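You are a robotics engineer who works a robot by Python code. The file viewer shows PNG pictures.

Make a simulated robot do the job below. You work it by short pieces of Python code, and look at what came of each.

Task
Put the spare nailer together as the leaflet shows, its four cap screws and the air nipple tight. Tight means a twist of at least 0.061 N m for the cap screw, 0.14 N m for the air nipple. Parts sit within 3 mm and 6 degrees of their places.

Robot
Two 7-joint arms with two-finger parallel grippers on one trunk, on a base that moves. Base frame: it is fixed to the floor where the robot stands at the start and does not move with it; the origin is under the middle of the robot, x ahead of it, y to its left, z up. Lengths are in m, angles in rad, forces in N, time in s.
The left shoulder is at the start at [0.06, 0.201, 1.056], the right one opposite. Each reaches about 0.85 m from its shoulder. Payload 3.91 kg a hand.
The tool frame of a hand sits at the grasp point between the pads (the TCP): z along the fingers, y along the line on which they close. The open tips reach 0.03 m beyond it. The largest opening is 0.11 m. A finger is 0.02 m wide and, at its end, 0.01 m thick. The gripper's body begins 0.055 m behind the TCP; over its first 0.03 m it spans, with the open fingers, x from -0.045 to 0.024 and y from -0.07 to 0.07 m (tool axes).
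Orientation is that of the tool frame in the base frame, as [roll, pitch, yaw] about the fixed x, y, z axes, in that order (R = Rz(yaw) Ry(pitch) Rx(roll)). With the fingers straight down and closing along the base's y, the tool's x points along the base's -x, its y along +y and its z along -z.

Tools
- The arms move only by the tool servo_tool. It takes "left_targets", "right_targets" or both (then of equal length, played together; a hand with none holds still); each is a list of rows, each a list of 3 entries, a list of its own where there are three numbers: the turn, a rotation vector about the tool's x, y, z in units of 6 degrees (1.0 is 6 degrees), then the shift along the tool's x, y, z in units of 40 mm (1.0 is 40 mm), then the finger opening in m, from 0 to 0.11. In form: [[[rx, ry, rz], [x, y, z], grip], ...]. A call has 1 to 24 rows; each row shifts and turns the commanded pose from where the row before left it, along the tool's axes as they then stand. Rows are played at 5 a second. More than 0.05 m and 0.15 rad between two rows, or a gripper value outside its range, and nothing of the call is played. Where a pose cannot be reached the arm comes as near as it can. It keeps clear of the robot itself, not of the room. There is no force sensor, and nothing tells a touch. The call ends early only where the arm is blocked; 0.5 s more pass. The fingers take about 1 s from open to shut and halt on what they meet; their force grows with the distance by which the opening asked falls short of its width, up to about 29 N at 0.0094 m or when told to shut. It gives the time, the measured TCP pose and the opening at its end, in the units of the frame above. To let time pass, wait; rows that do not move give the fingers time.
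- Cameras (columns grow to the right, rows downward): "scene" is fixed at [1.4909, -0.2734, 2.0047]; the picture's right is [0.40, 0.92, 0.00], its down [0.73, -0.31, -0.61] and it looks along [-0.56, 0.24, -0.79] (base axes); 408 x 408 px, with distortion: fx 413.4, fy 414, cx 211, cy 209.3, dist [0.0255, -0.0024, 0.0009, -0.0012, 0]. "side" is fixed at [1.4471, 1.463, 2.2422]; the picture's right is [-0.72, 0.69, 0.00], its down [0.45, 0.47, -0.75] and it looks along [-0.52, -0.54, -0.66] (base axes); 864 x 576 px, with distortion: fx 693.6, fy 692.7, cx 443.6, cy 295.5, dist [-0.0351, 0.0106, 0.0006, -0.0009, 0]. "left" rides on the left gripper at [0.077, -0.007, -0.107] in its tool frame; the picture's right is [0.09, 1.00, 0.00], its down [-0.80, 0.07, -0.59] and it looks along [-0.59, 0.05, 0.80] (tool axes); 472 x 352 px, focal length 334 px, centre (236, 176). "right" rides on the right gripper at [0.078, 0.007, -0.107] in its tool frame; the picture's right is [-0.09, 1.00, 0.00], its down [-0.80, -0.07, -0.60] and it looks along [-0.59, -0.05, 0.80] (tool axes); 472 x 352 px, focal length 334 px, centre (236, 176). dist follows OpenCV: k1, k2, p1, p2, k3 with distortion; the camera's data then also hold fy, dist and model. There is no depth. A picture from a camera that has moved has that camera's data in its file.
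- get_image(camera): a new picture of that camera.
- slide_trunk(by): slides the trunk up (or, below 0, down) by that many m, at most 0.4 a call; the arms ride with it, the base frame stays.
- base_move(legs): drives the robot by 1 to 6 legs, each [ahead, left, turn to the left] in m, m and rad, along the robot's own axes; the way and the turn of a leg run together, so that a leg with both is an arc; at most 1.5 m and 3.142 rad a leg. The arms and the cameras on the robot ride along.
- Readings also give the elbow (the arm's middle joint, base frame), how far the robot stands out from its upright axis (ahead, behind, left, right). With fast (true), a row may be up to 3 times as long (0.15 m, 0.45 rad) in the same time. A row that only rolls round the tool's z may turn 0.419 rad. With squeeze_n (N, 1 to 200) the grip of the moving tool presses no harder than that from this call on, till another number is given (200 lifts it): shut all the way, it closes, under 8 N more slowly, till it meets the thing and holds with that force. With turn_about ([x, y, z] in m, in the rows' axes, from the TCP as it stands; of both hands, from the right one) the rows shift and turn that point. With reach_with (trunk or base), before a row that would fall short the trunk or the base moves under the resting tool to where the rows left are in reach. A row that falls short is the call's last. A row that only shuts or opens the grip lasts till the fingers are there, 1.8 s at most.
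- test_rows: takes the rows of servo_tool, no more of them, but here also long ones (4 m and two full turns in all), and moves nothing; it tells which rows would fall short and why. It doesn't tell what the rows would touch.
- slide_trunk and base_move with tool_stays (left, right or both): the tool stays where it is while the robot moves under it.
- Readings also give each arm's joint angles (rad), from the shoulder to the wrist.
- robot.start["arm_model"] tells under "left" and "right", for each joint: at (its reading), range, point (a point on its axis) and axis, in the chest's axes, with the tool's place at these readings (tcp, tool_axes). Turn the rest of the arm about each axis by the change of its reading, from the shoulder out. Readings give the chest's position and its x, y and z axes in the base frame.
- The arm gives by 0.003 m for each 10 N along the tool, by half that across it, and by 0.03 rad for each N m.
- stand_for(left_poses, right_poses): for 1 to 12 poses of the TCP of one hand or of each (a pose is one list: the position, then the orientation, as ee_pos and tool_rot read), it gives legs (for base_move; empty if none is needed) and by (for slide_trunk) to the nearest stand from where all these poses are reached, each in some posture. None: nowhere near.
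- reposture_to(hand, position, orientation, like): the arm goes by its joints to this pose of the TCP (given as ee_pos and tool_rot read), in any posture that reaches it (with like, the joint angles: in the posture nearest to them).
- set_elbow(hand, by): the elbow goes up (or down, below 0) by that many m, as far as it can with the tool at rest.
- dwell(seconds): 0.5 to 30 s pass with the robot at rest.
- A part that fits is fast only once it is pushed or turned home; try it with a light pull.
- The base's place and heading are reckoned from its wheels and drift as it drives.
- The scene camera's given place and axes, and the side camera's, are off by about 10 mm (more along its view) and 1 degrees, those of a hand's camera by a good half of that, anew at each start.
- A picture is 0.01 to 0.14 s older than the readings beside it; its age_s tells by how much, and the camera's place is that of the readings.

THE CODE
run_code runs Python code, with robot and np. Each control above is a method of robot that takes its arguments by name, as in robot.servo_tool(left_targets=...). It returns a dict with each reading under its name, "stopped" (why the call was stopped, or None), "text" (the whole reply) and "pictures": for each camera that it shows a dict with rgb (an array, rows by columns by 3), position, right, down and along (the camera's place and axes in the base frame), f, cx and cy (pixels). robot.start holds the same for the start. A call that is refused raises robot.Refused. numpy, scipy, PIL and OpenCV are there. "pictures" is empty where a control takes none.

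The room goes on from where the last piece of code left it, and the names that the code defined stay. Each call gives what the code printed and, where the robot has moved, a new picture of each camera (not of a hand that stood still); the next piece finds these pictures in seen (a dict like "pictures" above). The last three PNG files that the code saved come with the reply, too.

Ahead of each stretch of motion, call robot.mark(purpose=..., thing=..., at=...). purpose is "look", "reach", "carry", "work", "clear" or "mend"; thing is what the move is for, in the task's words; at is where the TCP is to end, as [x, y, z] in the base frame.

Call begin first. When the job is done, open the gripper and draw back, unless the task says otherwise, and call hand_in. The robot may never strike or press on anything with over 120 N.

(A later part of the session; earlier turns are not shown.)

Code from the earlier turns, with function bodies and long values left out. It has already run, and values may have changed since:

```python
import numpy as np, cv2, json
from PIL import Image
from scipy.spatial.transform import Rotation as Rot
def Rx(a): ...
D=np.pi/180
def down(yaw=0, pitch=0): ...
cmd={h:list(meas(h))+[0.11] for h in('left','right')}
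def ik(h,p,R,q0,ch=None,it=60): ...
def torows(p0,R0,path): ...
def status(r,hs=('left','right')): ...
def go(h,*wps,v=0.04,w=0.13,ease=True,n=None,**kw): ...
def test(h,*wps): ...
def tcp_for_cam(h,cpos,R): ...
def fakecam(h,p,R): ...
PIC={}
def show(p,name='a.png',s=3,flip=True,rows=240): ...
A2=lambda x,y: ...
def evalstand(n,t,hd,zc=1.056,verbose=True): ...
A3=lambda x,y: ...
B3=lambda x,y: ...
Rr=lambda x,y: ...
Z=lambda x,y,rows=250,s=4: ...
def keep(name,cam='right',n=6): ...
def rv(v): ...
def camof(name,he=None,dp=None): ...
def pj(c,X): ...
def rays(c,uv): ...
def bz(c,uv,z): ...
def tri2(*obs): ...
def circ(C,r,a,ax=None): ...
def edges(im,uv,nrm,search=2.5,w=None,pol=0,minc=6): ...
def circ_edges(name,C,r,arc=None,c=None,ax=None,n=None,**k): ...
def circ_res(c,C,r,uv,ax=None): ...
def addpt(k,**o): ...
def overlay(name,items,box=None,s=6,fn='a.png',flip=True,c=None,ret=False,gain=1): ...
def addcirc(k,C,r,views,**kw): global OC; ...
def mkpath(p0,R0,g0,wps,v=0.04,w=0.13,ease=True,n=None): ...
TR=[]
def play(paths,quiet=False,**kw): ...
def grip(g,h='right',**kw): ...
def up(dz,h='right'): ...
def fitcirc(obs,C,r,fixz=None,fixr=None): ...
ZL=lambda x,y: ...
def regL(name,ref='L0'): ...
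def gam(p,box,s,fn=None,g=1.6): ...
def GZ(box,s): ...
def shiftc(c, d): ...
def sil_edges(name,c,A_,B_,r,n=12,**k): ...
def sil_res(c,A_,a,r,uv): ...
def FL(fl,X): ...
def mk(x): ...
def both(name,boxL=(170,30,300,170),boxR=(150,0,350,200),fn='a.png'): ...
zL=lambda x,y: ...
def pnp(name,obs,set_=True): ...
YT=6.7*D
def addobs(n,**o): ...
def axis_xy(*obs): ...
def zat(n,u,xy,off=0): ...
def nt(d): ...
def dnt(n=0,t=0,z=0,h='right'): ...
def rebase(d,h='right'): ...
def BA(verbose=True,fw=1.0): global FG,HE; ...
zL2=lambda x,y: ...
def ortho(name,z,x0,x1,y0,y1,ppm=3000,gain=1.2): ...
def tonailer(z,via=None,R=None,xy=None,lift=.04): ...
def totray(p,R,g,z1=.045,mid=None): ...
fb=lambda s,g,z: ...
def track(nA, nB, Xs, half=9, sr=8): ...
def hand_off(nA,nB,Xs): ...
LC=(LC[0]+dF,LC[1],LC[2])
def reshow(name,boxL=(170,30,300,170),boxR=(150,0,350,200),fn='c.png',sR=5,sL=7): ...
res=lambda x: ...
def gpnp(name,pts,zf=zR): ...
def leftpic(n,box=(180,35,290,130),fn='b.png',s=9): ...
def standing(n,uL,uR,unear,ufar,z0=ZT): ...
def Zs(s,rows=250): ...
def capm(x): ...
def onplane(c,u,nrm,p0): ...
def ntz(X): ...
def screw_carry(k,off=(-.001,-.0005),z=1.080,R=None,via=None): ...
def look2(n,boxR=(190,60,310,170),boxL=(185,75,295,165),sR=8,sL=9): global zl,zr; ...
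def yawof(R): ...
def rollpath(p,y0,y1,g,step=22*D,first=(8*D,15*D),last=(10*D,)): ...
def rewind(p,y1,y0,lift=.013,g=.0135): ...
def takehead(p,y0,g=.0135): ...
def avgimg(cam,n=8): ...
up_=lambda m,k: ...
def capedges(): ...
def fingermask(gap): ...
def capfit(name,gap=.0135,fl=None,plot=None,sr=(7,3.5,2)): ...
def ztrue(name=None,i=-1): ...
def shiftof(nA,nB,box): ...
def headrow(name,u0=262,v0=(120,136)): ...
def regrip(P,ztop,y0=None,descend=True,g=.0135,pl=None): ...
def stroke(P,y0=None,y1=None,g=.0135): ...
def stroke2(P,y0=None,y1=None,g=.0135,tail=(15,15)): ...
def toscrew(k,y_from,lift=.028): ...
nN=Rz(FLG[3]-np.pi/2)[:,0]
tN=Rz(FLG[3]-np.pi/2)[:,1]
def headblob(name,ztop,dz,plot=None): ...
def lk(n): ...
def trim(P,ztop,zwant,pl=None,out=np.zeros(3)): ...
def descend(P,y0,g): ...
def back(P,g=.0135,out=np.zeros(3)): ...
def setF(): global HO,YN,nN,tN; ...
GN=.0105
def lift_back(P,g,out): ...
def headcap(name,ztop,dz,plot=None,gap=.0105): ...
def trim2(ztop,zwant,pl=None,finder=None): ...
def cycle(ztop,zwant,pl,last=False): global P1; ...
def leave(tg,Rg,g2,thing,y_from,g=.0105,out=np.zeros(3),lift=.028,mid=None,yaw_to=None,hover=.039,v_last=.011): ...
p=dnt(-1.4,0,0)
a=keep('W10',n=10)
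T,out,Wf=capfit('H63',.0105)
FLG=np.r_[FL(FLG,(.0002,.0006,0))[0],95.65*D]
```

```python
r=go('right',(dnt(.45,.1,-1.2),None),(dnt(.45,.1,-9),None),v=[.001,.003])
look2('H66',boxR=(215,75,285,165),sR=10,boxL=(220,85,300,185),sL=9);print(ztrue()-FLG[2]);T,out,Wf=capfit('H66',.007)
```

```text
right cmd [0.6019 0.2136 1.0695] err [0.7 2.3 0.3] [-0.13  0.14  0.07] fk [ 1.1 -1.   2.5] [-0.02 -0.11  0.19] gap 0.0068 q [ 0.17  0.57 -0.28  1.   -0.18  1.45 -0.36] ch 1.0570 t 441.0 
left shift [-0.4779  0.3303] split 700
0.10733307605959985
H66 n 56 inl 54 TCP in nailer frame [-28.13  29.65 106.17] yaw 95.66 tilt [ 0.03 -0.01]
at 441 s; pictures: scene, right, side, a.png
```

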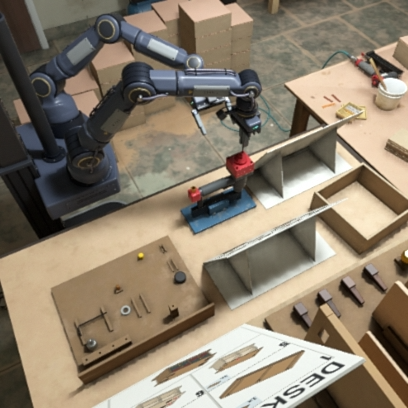

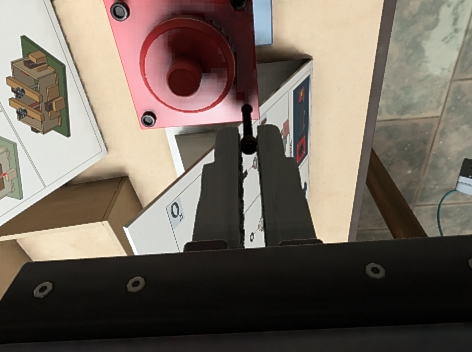

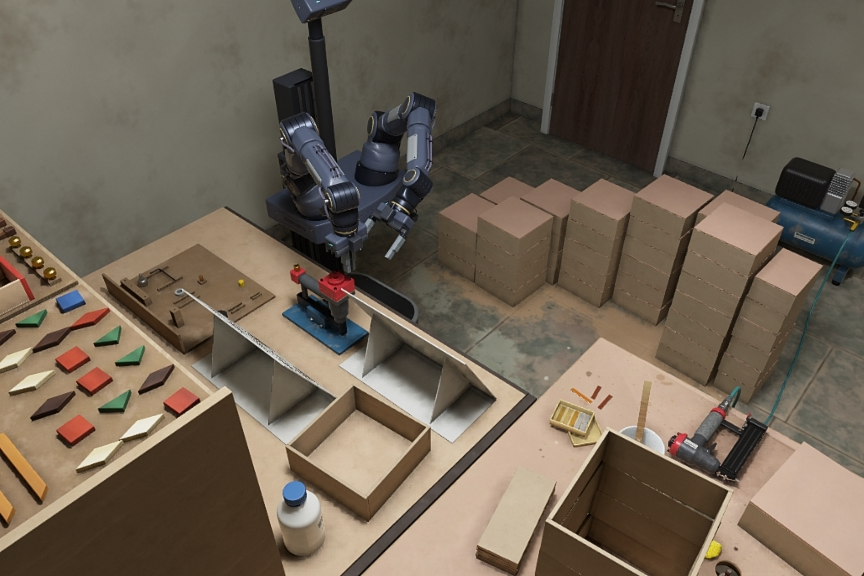

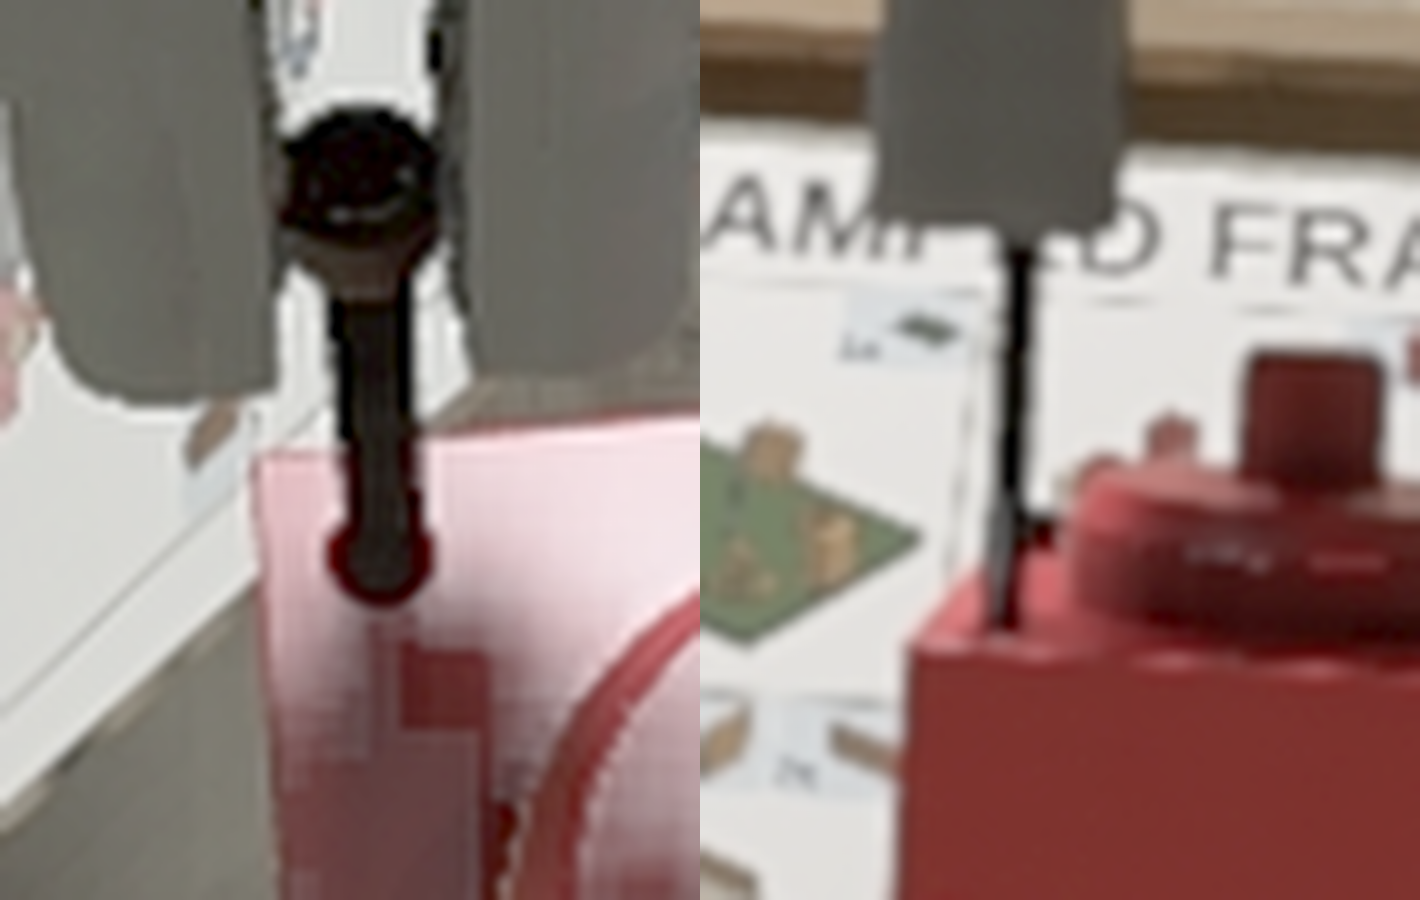

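```python
PS0=233*D;PS1=-108*D
p0=cmd['right'][0].copy()
P1=p0+(-.0002*nN-.0013*tN);P1[2]=1.0340
Pm=p0+(-.0008*nN-.0005*tN);Pm[2]=1.053
W=[(Pm,down(163*D)),(P1+[0,0,.004],down(PS0-6*D)),(P1,down(PS0))]
test('right',*W)
r=go('right',*W,w=.14,v=[.004,.004,.002])
look2('H67',boxR=(200,90,300,180),sR=9,boxL=(240,85,300,140),sL=15)
print(ztrue()-FLG[2]);SXY=(-.028,.028);pl=[];headcap('H67',.0478,ztrue()-P1[2],pl,.007)
print(robot.test_rows(right_targets=torows(cmd['right'][0],cmd['right'][1],rollpath(P1,PS0,PS1,0.,step=22.5*D)))['text'])
print('cap',shiftof('LH66','LH67',(185,70,205,105)),'port',shiftof('LH66','LH67',(15,30,55,65)))
Image.fromarray(np.hstack(pl)).save('b.png')
```

```text
every row is in reach
right cmd [0.6018 0.2123 1.034 ] err [-0.2 -0.1  1.3] [0.4  0.25 0.51] fk [-0.4 -0.9  3.5] [0.53 0.07 0.48] gap 0.0068 q [ 0.42  0.57  0.15  1.1  -0.42  1.38 -2.62] ch 1.0570 t 445.3 
left shift [-0.2611  0.2492] split 900
0.07285144063167714
H67 n 117 inl 99 TCP in nailer frame [-29.14  27.97  72.1 ] yaw 95.73 tilt [ 0.47 -0.  ]
H67 head-TCP: forward -0.50 left 0.68 mm
every row is in reach
cap (array([ 0.32, -0.03]), 0.998) port (array([0.43, 0.  ]), 0.997)
at 445 s; pictures: scene, right, side, a.png, b.png
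```

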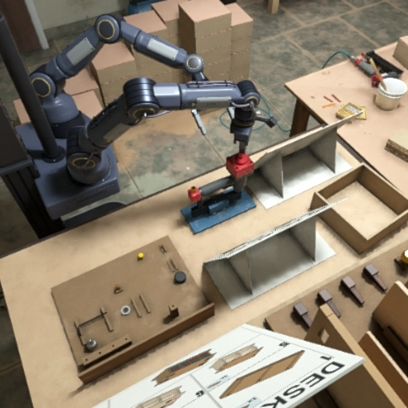

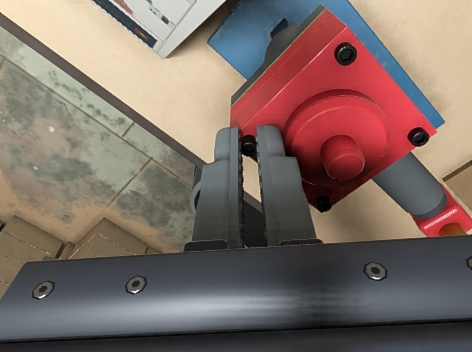

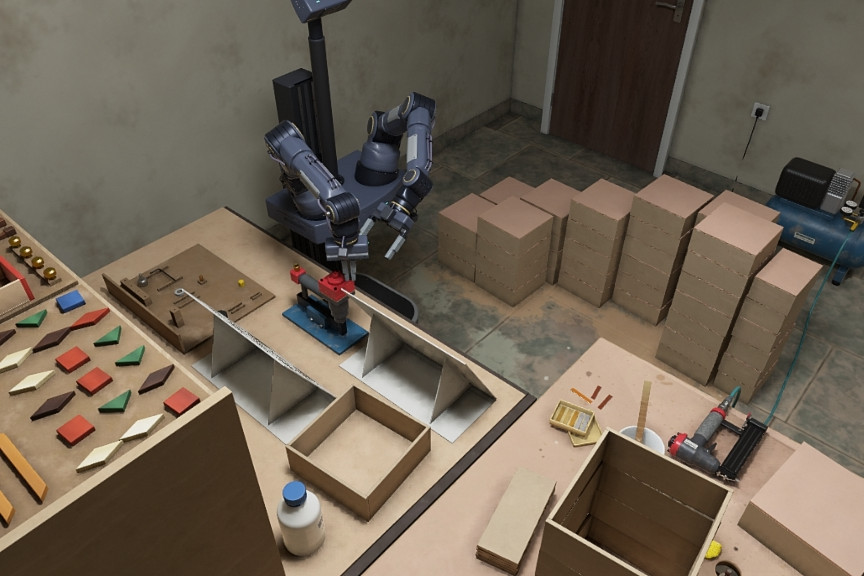

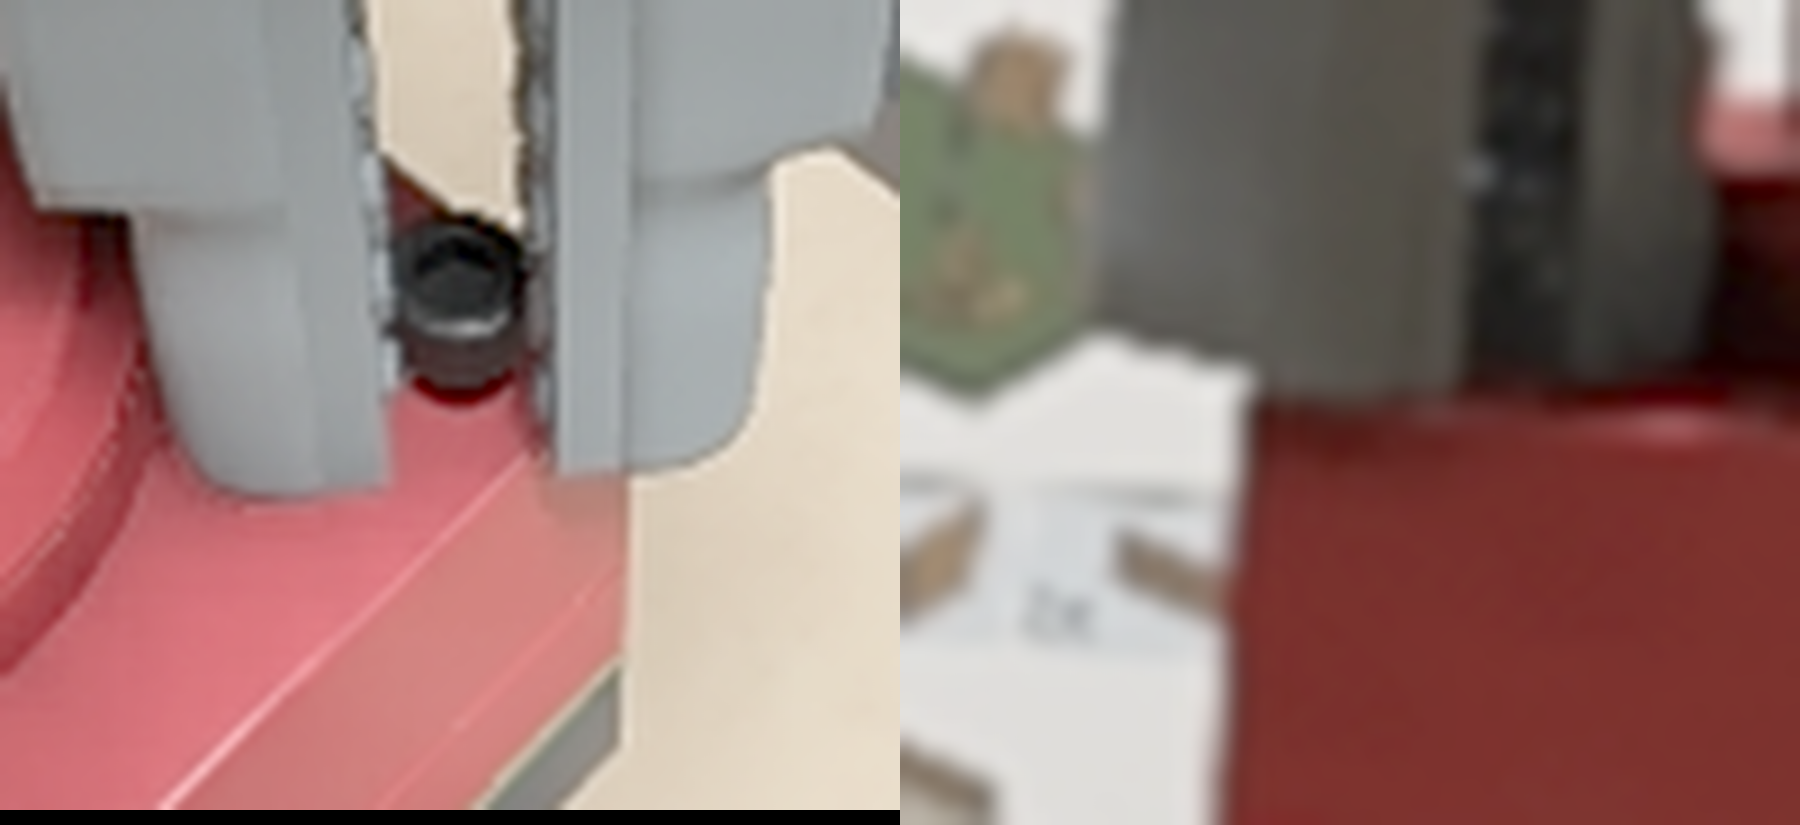

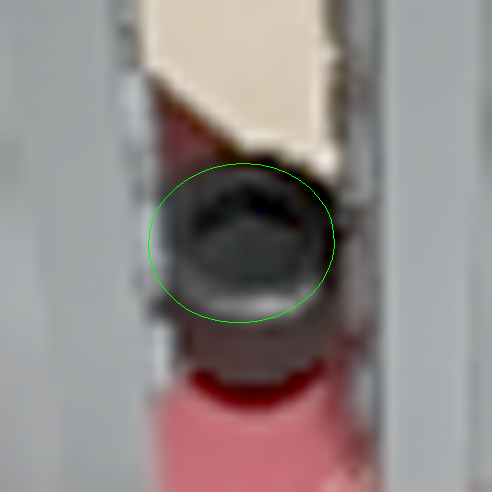

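```python
robot.mark(purpose='work',thing='cap screw',at=list(P1))
SXY=(-.0285,.028);OUT=(-nN+tN)/2**.5*.0009
P1=P1+.0005*nN;P1[2]=1.034
r=play({'right':[(P1,down(PS0-3*D),0.)]+rollpath(P1,PS0-3*D,PS1,0.,step=22.5*D)})
print('ztrue',ztrue()-FLG[2]);P1[2]=1.0355
r=lift_back(P1,GN,OUT);lk('H68');print('cap',shiftof('LH66','LH68',(185,70,205,105)),'port',shiftof('LH66','LH68',(15,30,55,65)))
pl=[];d,_=headcap('H68',.0474,ztrue()-cmd['right'][0][2],pl)
Image.fromarray(np.hstack(pl+[cv2.resize(gam(PIC['LH68'],(250,100,291,141),12),(492,492))])).save('b.png')
```

```text
right cmd [0.6023 0.2123 1.034 ] err [0.5 2.1 1.2] [ 0.17 -0.02  0.14] fk [ 0.3 -0.9  1.4] [0.3  0.12 0.23] gap 0.0068 q [-0.16  0.74 -1.02  1.09  0.35  1.37  2.9 ] ch 1.0573 t 449.2 
ztrue 0.07187574434217447
right cmd [0.6016 0.2129 1.0485] err [ 0.9  1.7 -1.3] [-0.14  0.29  0.57] fk [ 0.1 -0.5  1.6] [0.05 0.14 0.55] gap 0.0111 q [ 0.42  0.57  0.16  1.05 -0.42  1.43 -2.63] ch 1.0573 t 453.5 
H68 cmd z 84.9 ztrue 85.2
cap (array([ 0.15, -0.02]), 0.999) port (array([ 0.18, -0.05]), 0.997)
H68 n 124 inl 106 TCP in nailer frame [-28.75  29.7   85.03] yaw 95.69 tilt [ 0.81 -0.05]
H68 head-TCP: forward 0.74 left 1.04 mm
at 453 s; pictures: scene, right, side, b.png
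```

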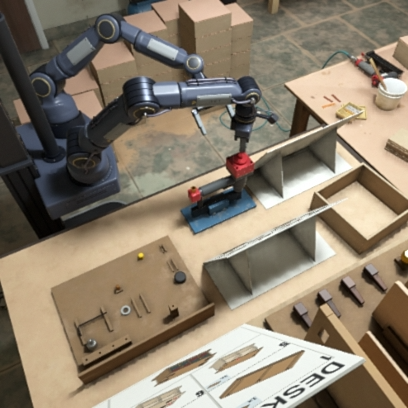

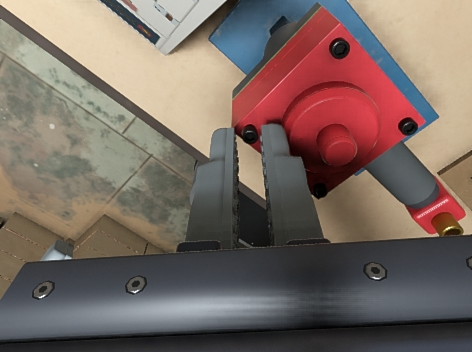

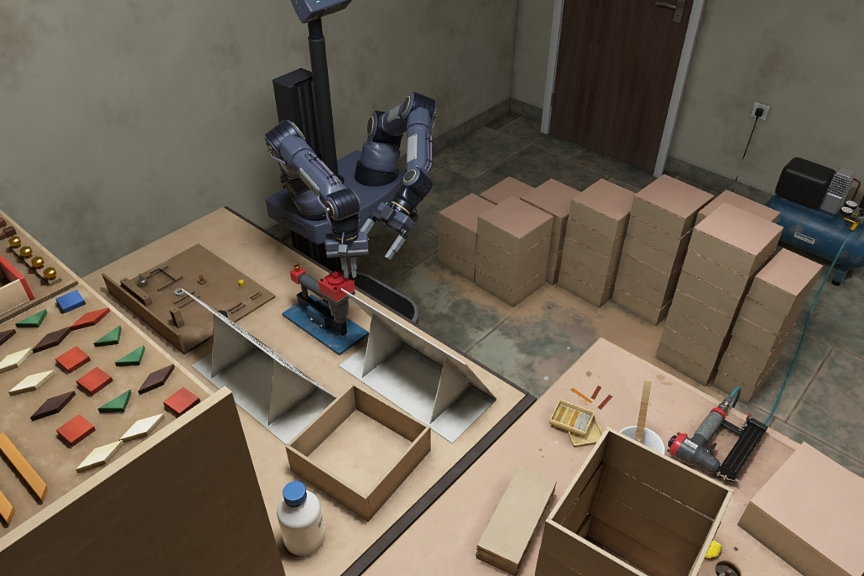

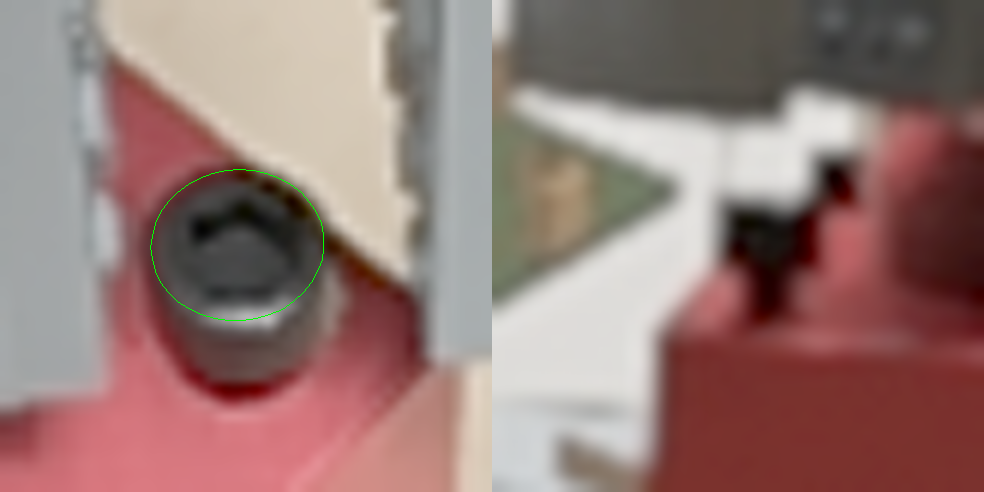

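```python
pl=[]
cycle(.0471,.0728,pl);lk('H69');sh=shiftof('LH68','LH69',(263,116,274,127));print('head',sh,'cap',shiftof('LH68','LH69',(185,70,205,105)))
assert sh[0][1]<-.3
for zt_,zw in ((.0464,.0724),(.0457,.072),(.045,.0716)): cycle(zt_,zw,pl)
look2('H70',boxR=(200,90,300,180),sR=9,boxL=(245,95,295,140),sL=18);d,_=headcap('H70',.0444,ztrue()-cmd['right'][0][2],pl)
print('cap',shiftof('LH68','LH70',(185,70,205,105)),'port',shiftof('LH68','LH70',(15,30,55,65)))
Image.fromarray(np.hstack([m[90:410,90:410] for m in pl])).save('b.png')
```

```text
U18 n 124 inl 106 TCP in nailer frame [-28.76  29.72  85.04] yaw 95.7 tilt [ 0.81 -0.04]
U18 head-TCP: forward 0.74 left 1.05 mm
R19 n 117 inl 97 TCP in nailer frame [-29.03  28.86  71.83] yaw 95.81 tilt [0.83 0.  ]
R19 head-TCP: forward 0.64 left 0.73 mm
  ztrue 72.9
right cmd [0.6017 0.2114 1.0355] err [ 2.7  2.2 -0.8] [ 0.36 -0.02  0.42] fk [ 1.1 -0.2  1.9] [ 0.67 -0.13  0.51] gap 0.0068 q [-0.16  0.74 -1.02  1.1   0.34  1.36  2.89] ch 1.0571 t 458.9 
right cmd [0.601  0.212  1.0485] err [0.2 1.8 0.2] [-0.12  0.13  0.63] fk [ 0.7 -0.3  1.1] [-0.04  0.06  0.59] gap 0.0111 q [ 0.41  0.57  0.14  1.06 -0.41  1.43 -2.63] ch 1.0566 t 463.2 
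H69 cmd z 84.9 ztrue 85.4
head (array([-0.06, -0.6 ]), 0.994) cap (array([-0.14,  0.07]), 0.998)
U20 n 123 inl 103 TCP in nailer frame [-29.    29.12  84.39] yaw 95.62 tilt [ 0.83 -0.05]
U20 head-TCP: forward 0.57 left 0.80 mm
R21 n 115 inl 98 TCP in nailer frame [-29.63  27.78  72.28] yaw 95.69 tilt [ 0.8  -0.03]
R21 head-TCP: forward -0.60 left 0.45 mm
  ztrue 73.3
right cmd [0.6015 0.2117 1.0348] err [0.9 1.  0.6] [ 0.46 -0.24  0.31] fk [ 1.2 -0.6  2.1] [ 0.48 -0.3   0.22] gap 0.0067 q [-0.18  0.75 -1.06  1.1   0.37  1.37  2.88] ch 1.0570 t 468.6 
right cmd [0.6008 0.2123 1.0478] err [1.6 1.3 0.4] [0.23 0.02 0.86] fk [ 0.7 -1.4  1.6] [ 0.29 -0.06  0.85] gap 0.011 q [ 0.39  0.56  0.1   1.07 -0.39  1.41 -2.65] ch 1.0569 t 472.9 
U22 n 124 inl 103 TCP in nailer frame [-28.45  29.03  83.82] yaw 95.59 tilt [0.45 0.11]
U22 head-TCP: forward 1.36 left 0.39 mm
R23 n 116 inl 96 TCP in nailer frame [-29.47  27.81  72.13] yaw 95.78 tilt [0.32 0.04]
R23 head-TCP: forward -0.27 left 0.46 mm
  ztrue 73.2
right cmd [0.6004 0.2114 1.0338] err [ 0.2 -0.   1.4] [ 0.37 -0.15  0.54] fk [ 2.3 -0.4  3.1] [ 0.67 -0.22  0.44] gap 0.0068 q [-0.19  0.76 -1.09  1.1   0.4   1.37  2.86] ch 1.0565 t 478.3 
right cmd [0.5997 0.212  1.0468] err [-0.4  0.9  0.9] [0.31 0.03 0.8 ] fk [ 0.  -1.5  1.9] [0.43 0.07 0.76] gap 0.011 q [ 0.37  0.56  0.08  1.08 -0.38  1.4  -2.65] ch 1.0551 t 482.8 
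U24 n 123 inl 105 TCP in nailer frame [-29.58  28.14  83.34] yaw 95.57 tilt [ 0.51 -0.6 ]
U24 head-TCP: forward -0.93 left 1.00 mm
R25 n 115 inl 95 TCP in nailer frame [-29.24  29.09  71.2 ] yaw 95.91 tilt [0.31 0.05]
R25 head-TCP: forward -0.08 left 1.19 mm
  ztrue 70.7
right cmd [0.6013 0.2119 1.0345] err [0.1 1.9 0.2] [ 0.12 -0.    0.19] fk [ 0.5 -0.9  1.8] [0.34 0.05 0.14] gap 0.0071 q [-0.18  0.77 -1.09  1.1   0.4   1.38  2.87] ch 1.0559 t 488.3 
right cmd [0.6006 0.2125 1.0475] err [ 0.9  0.  -0.4] [ 0.24 -0.06  0.8 ] fk [ 1.3 -1.   0.9] [ 0.33 -0.15  0.73] gap 0.011 q [ 0.37  0.56  0.07  1.07 -0.38  1.4  -2.66] ch 1.0561 t 492.6 
left shift [-0.5264  0.4176] split 900
H70 n 124 inl 104 TCP in nailer frame [-28.6   29.51  84.19] yaw 95.69 tilt [0.45 0.09]
H70 head-TCP: forward 0.57 left 0.87 mm
cap (array([-0.44,  0.2 ]), 0.996) port (array([-0.55,  0.05]), 0.998)
at 493 s; pictures: scene, side, a.png, b.png
```

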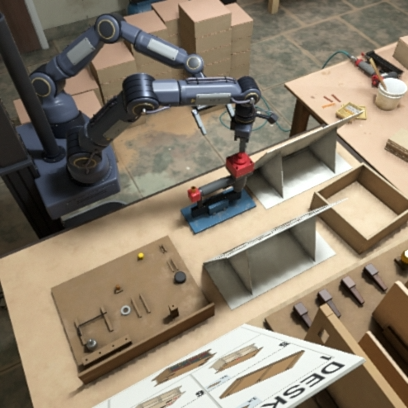

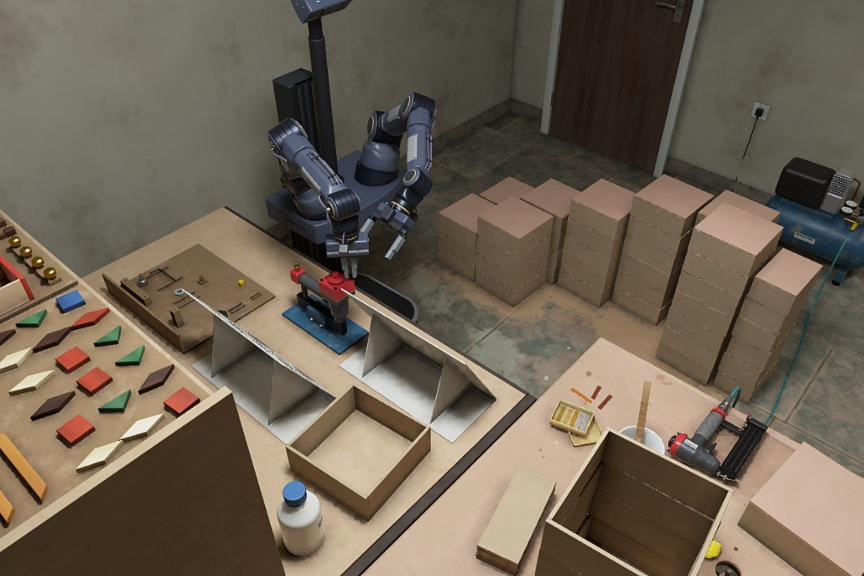

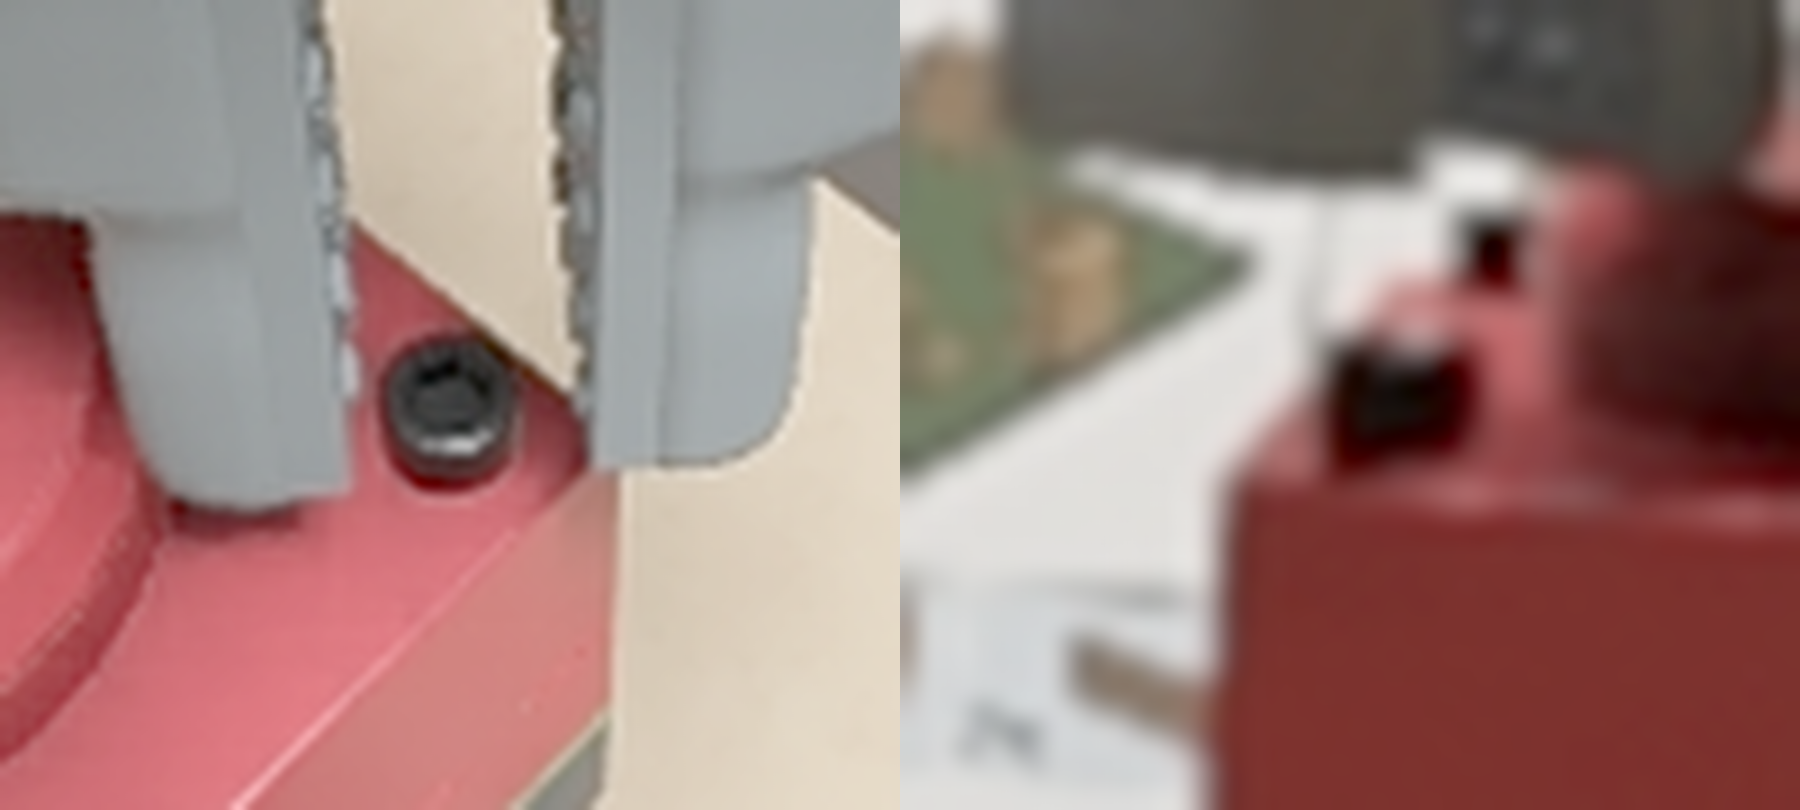

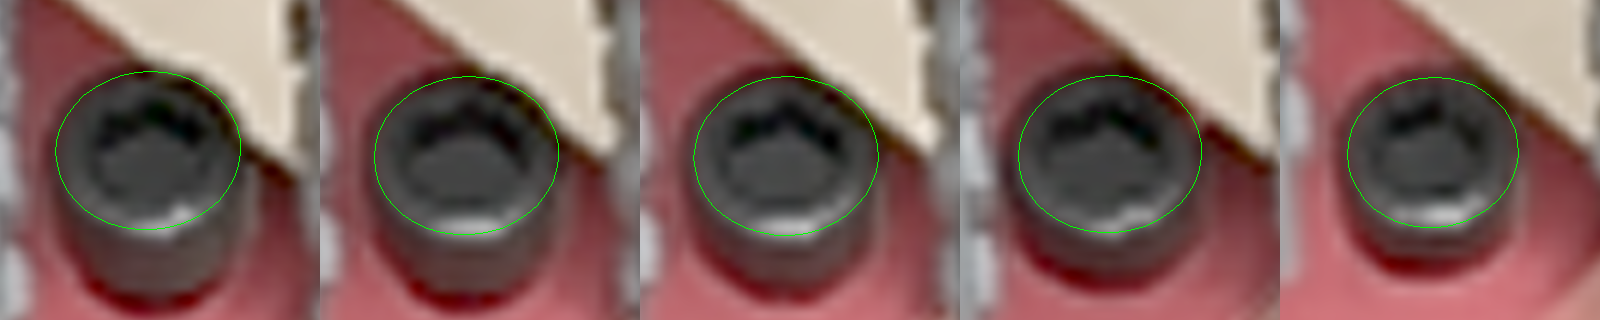

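```python
pl=[];P1[2]=1.0343
r=cycle(.0445,.0713,pl,last=True);print('ztrue',ztrue()-FLG[2])
lk('H71');print('cap',shiftof('LH68','LH71',(185,70,205,105)),'port',shiftof('LH68','LH71',(15,30,55,65)))
```

```text
U26 n 124 inl 105 TCP in nailer frame [-28.6  29.5  84.2] yaw 95.7 tilt [0.44 0.09]
U26 head-TCP: forward 0.57 left 0.87 mm
R27 n 116 inl 91 TCP in nailer frame [-29.03  28.28  71.23] yaw 95.72 tilt [0.22 0.14]
R27 head-TCP: forward 0.16 left 0.45 mm
  ztrue 71.8
right cmd [0.6007 0.2117 1.0343] err [2.  2.9 1.1] [ 0.39 -0.28  0.54] fk [0.8 0.3 3.9] [ 0.62 -0.38  0.48] gap 0.0071 q [-0.2   0.78 -1.13  1.1   0.43  1.38  2.85] ch 1.0552 t 499.2 
ztrue 0.07236300251712069
H71 cmd z 70.7 ztrue 72.4
cap (array([-0.44,  0.18]), 0.996) port (array([-0.65, -0.02]), 0.997)
at 499 s; pictures: scene, right, side, c.png
```

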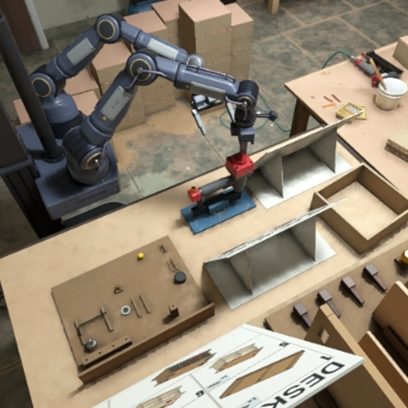

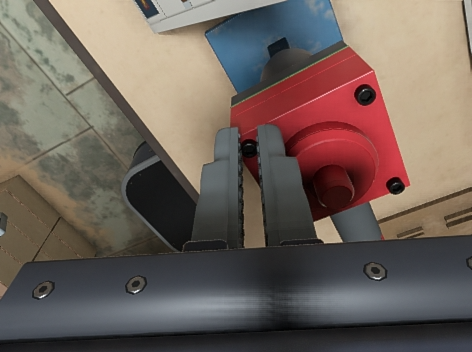

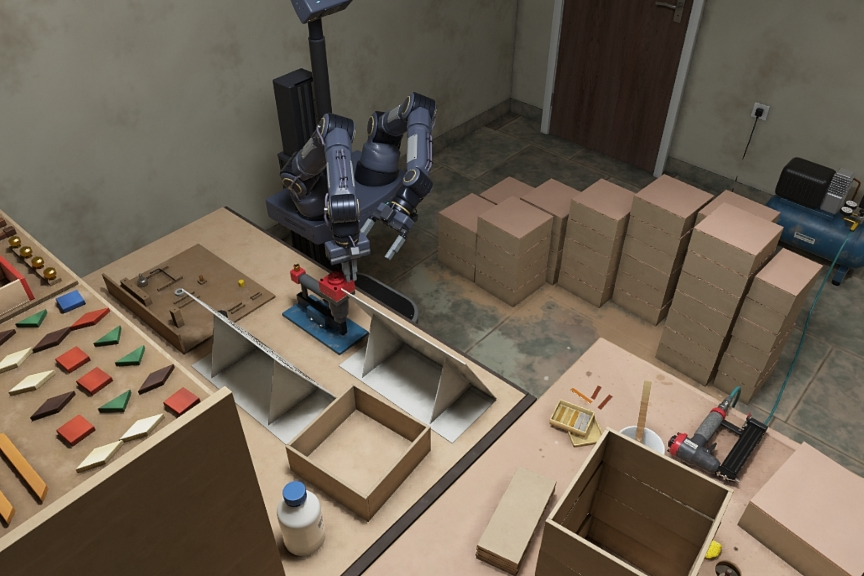

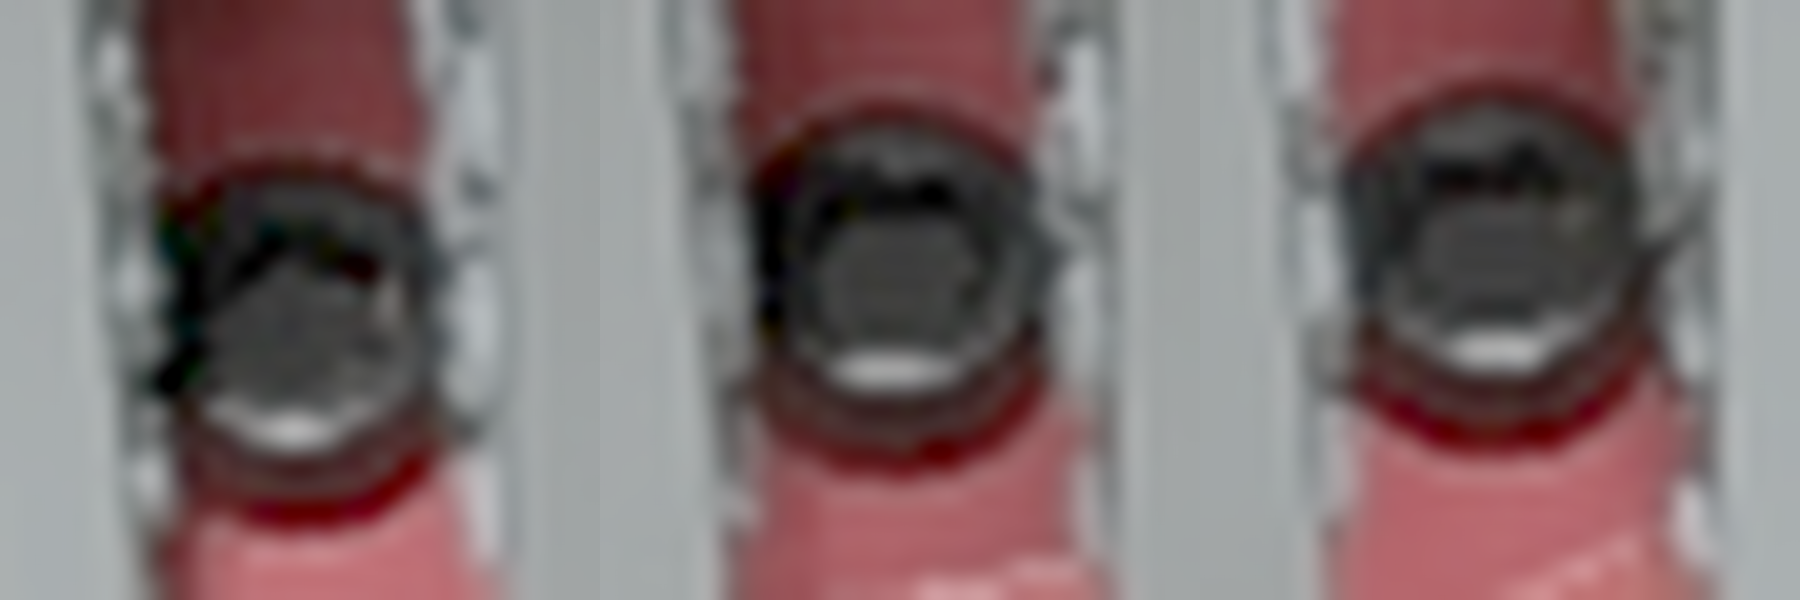

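```python
YM=YT-90*D;MUF=np.array([0.8959,-0.3206])
def leave2(tg,yaw_to,g2,thing,g,out=np.zeros(3),lift=.036,mid=None,clear='cap screw',v_last=.014,hover=.03):
    p0=cmd['right'][0]+out;y_from=PSI_
    robot.mark(purpose='clear',thing=clear,at=list(p0+[0,0,lift]))
    play({'right':[(p0,cmd['right'][1],g)]},quiet=True)
    robot.mark(purpose='reach',thing=thing,at=list(tg))
    yy=lambda f:down(y_from+(yaw_to-y_from)*f)
    W=[(p0+[0,0,lift],None,g)]+[(m,yy(f),g2) for m,f in mid]+[(np.array(tg)+[0,0,hover],down(yaw_to),g2),(tg,down(yaw_to))]
    return go('right',*W,v=[.018]+[.047]*len(mid)+[.04,v_last])
PSI_=PS1
r=leave2(np.r_[MUF,0.842],YM,.048,'muffler ring',GN,out=OUT,mid=[([0.645,0.09,1.088],.2),([0.76,-0.13,1.02],.6)])
a=keep('M1');show(a,'a.png',4,rows=250)
b=keep('LM1','left',10);b['lc']=shiftc(LC,regL('LM1')[0]);gam(b,(175,60,300,160),12,'b.png');print(ztrue())
```

```text
right cmd [ 0.8959 -0.3206  0.842 ] err [7.  4.8 0.4] [0.05 0.04 0.76] fk [6.  4.6 1.3] [0.1  0.11 0.71] gap 0.0481 q [-0.77 -0.74 -2.18  1.46 -0.71  0.93  1.84] ch 1.0570 t 506.2 
0.8429236327479026
at 506 s; pictures: scene, right, side, a.png, b.png
```

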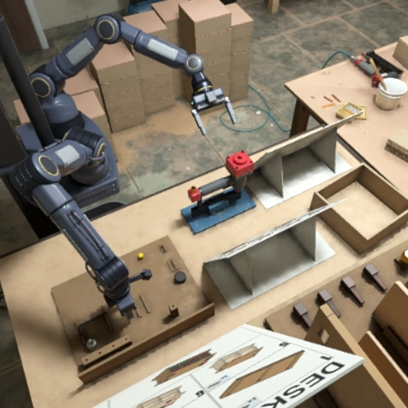

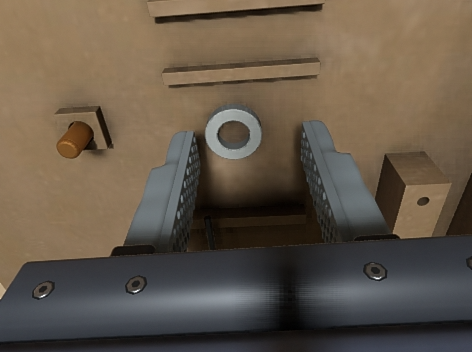

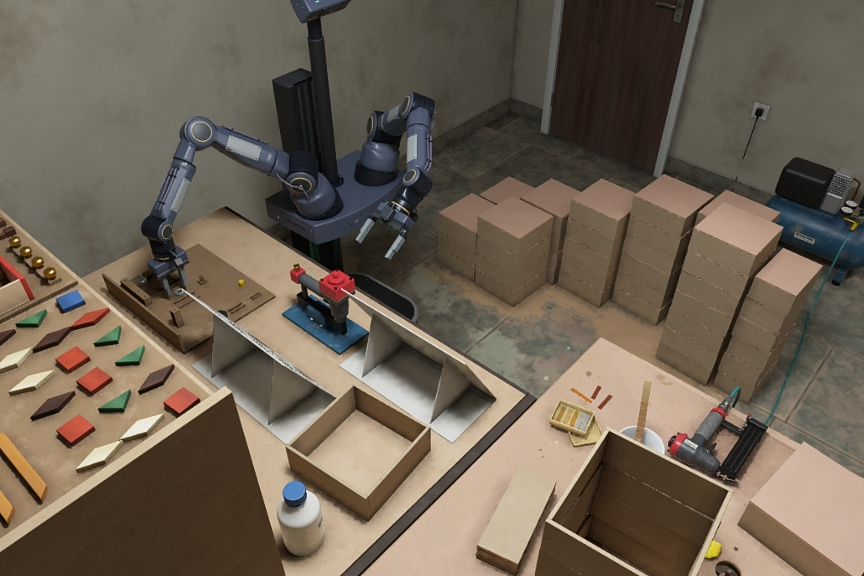

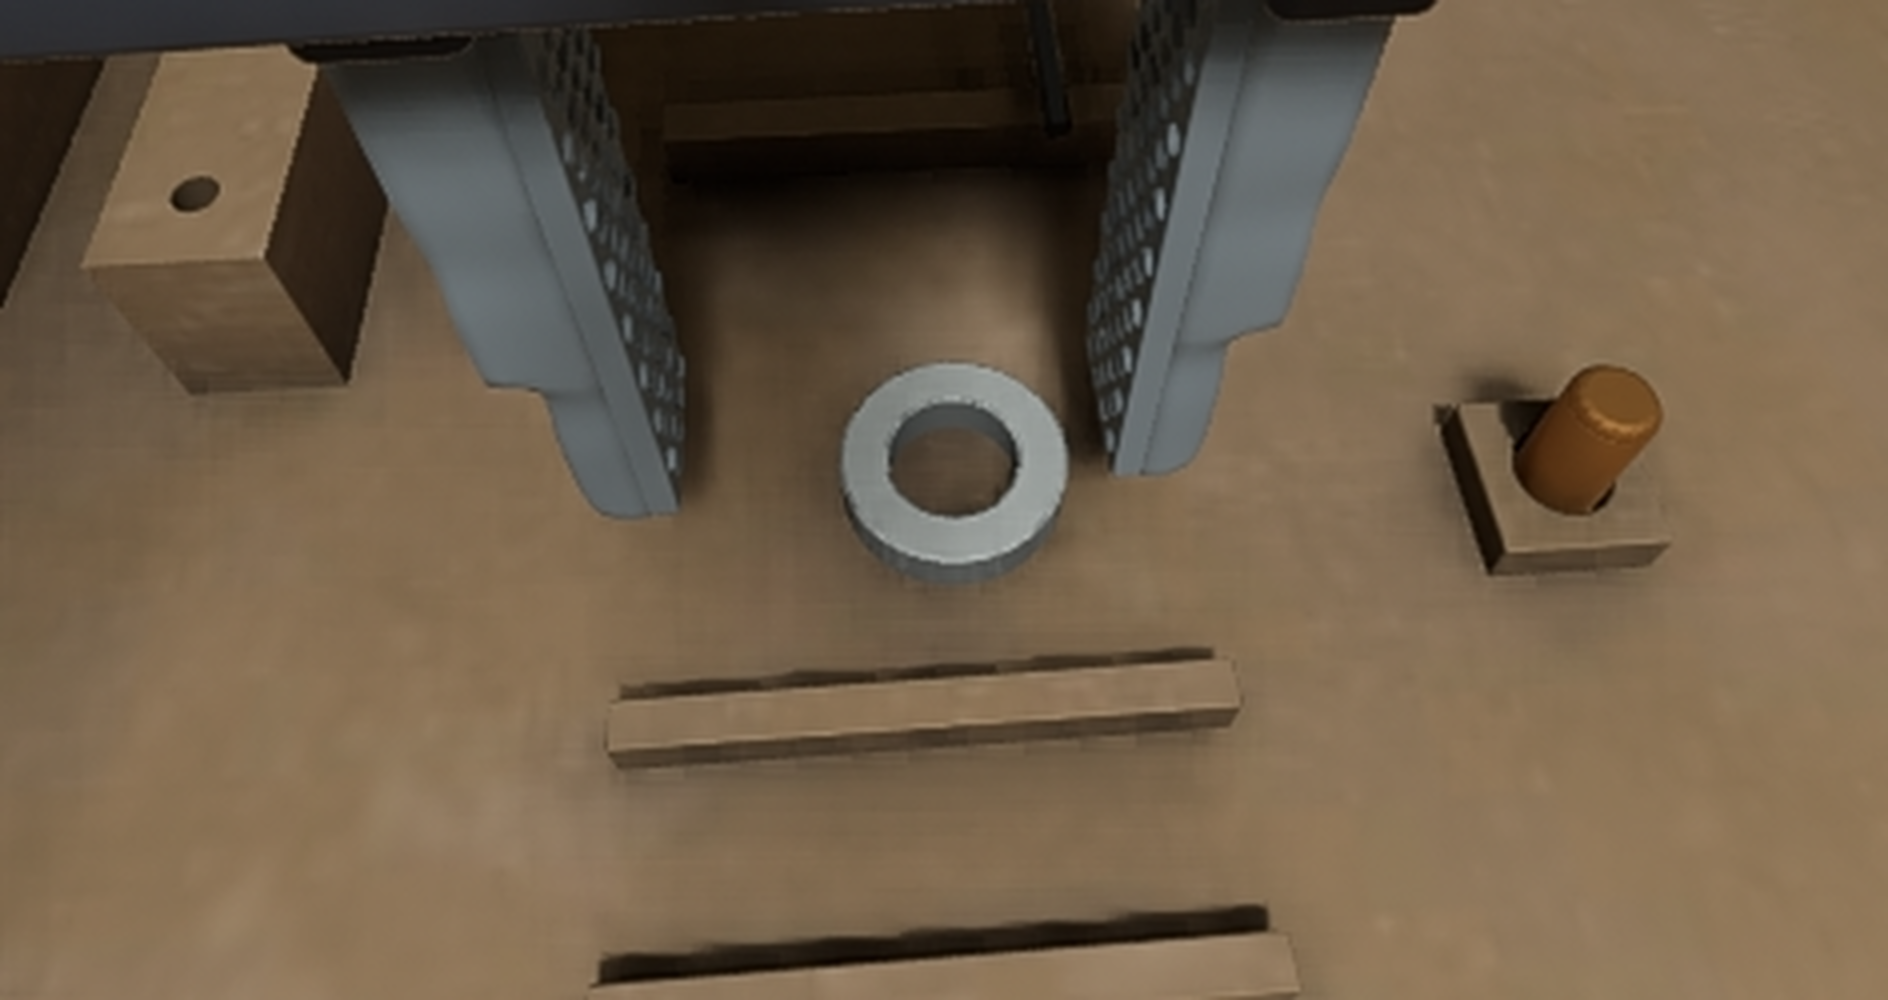

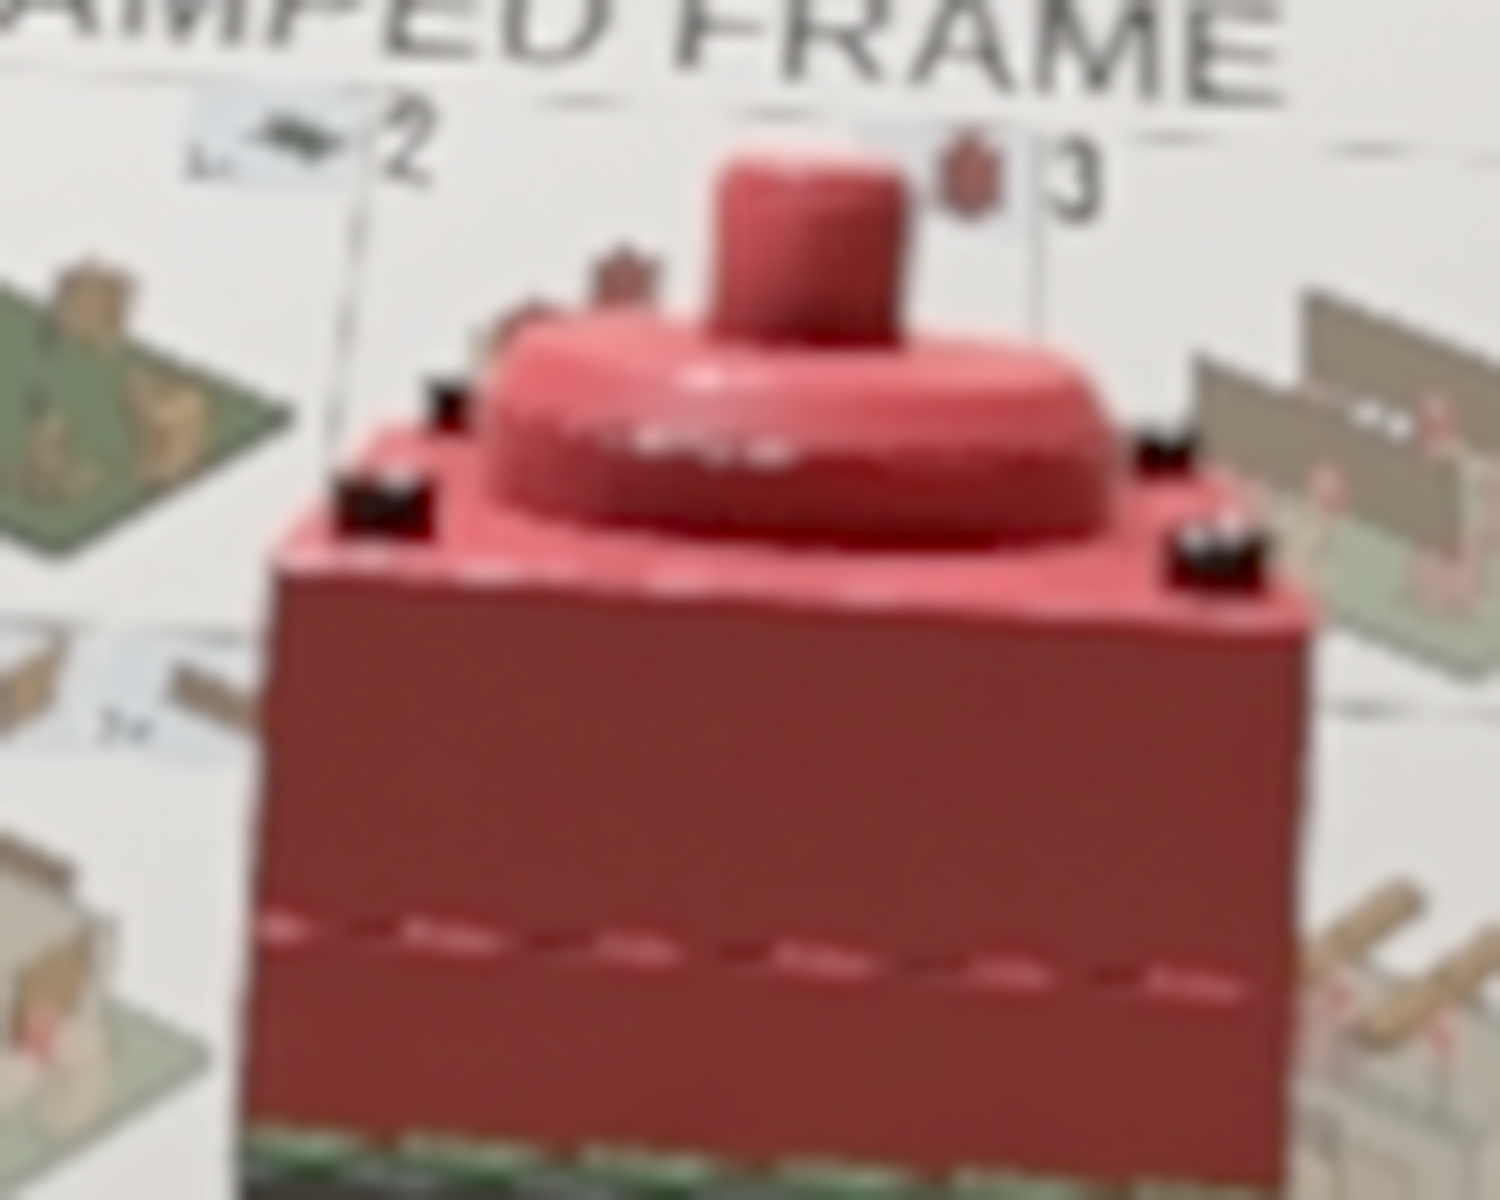

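```python
for t_ in TR[-14:]:
    h,p,R,pm,Rm,pf,Rf,c,Rc=t_;print(np.round(p,3),round(yawof(R)/D),np.round((pm-p)*1e3,1),np.round(Rot.from_matrix(Rm@R.T).as_rotvec()/D,2))
```

```text
[0.601 0.212 1.035] -108 [0.9 1.  0.6] [ 0.46 -0.24  0.31]
[0.601 0.212 1.048] -127 [1.6 1.3 0.4] [0.23 0.02 0.86]
[0.6   0.211 1.035] -127 [1.3 0.6 1.7] [ 0.17 -0.16  0.57]
[0.6   0.211 1.034] -108 [ 0.2 -0.   1.4] [ 0.37 -0.15  0.54]
[0.6   0.212 1.047] -127 [-0.4  0.9  0.9] [0.31 0.03 0.8 ]
[0.6   0.212 1.034] -127 [0.5 0.5 0.7] [0.26 0.06 0.57]
[0.601 0.212 1.035] -108 [0.1 1.9 0.2] [ 0.12 -0.    0.19]
[0.601 0.212 1.048] -127 [ 0.9  0.  -0.4] [ 0.24 -0.06  0.8 ]
[0.6   0.212 1.034] -127 [ 0.2 -0.1  1.2] [0.15 0.   0.69]
[0.601 0.212 1.034] -78 [ 3.1 -0.1  0.6] [ 0.2  -0.11  0.79]
[0.601 0.212 1.034] -93 [ 2.2  3.3 -0.2] [ 0.28 -0.16  0.95]
[0.601 0.212 1.034] -108 [2.  2.9 1.1] [ 0.39 -0.28  0.54]
[0.6   0.212 1.034] -108 [0.8 1.6 0.3] [ 0.59 -0.22  0.54]
[ 0.896 -0.321  0.842] -83 [7.  4.8 0.4] [0.05 0.04 0.76]
at 506 s; pictures: none, as the robot has not moved
```

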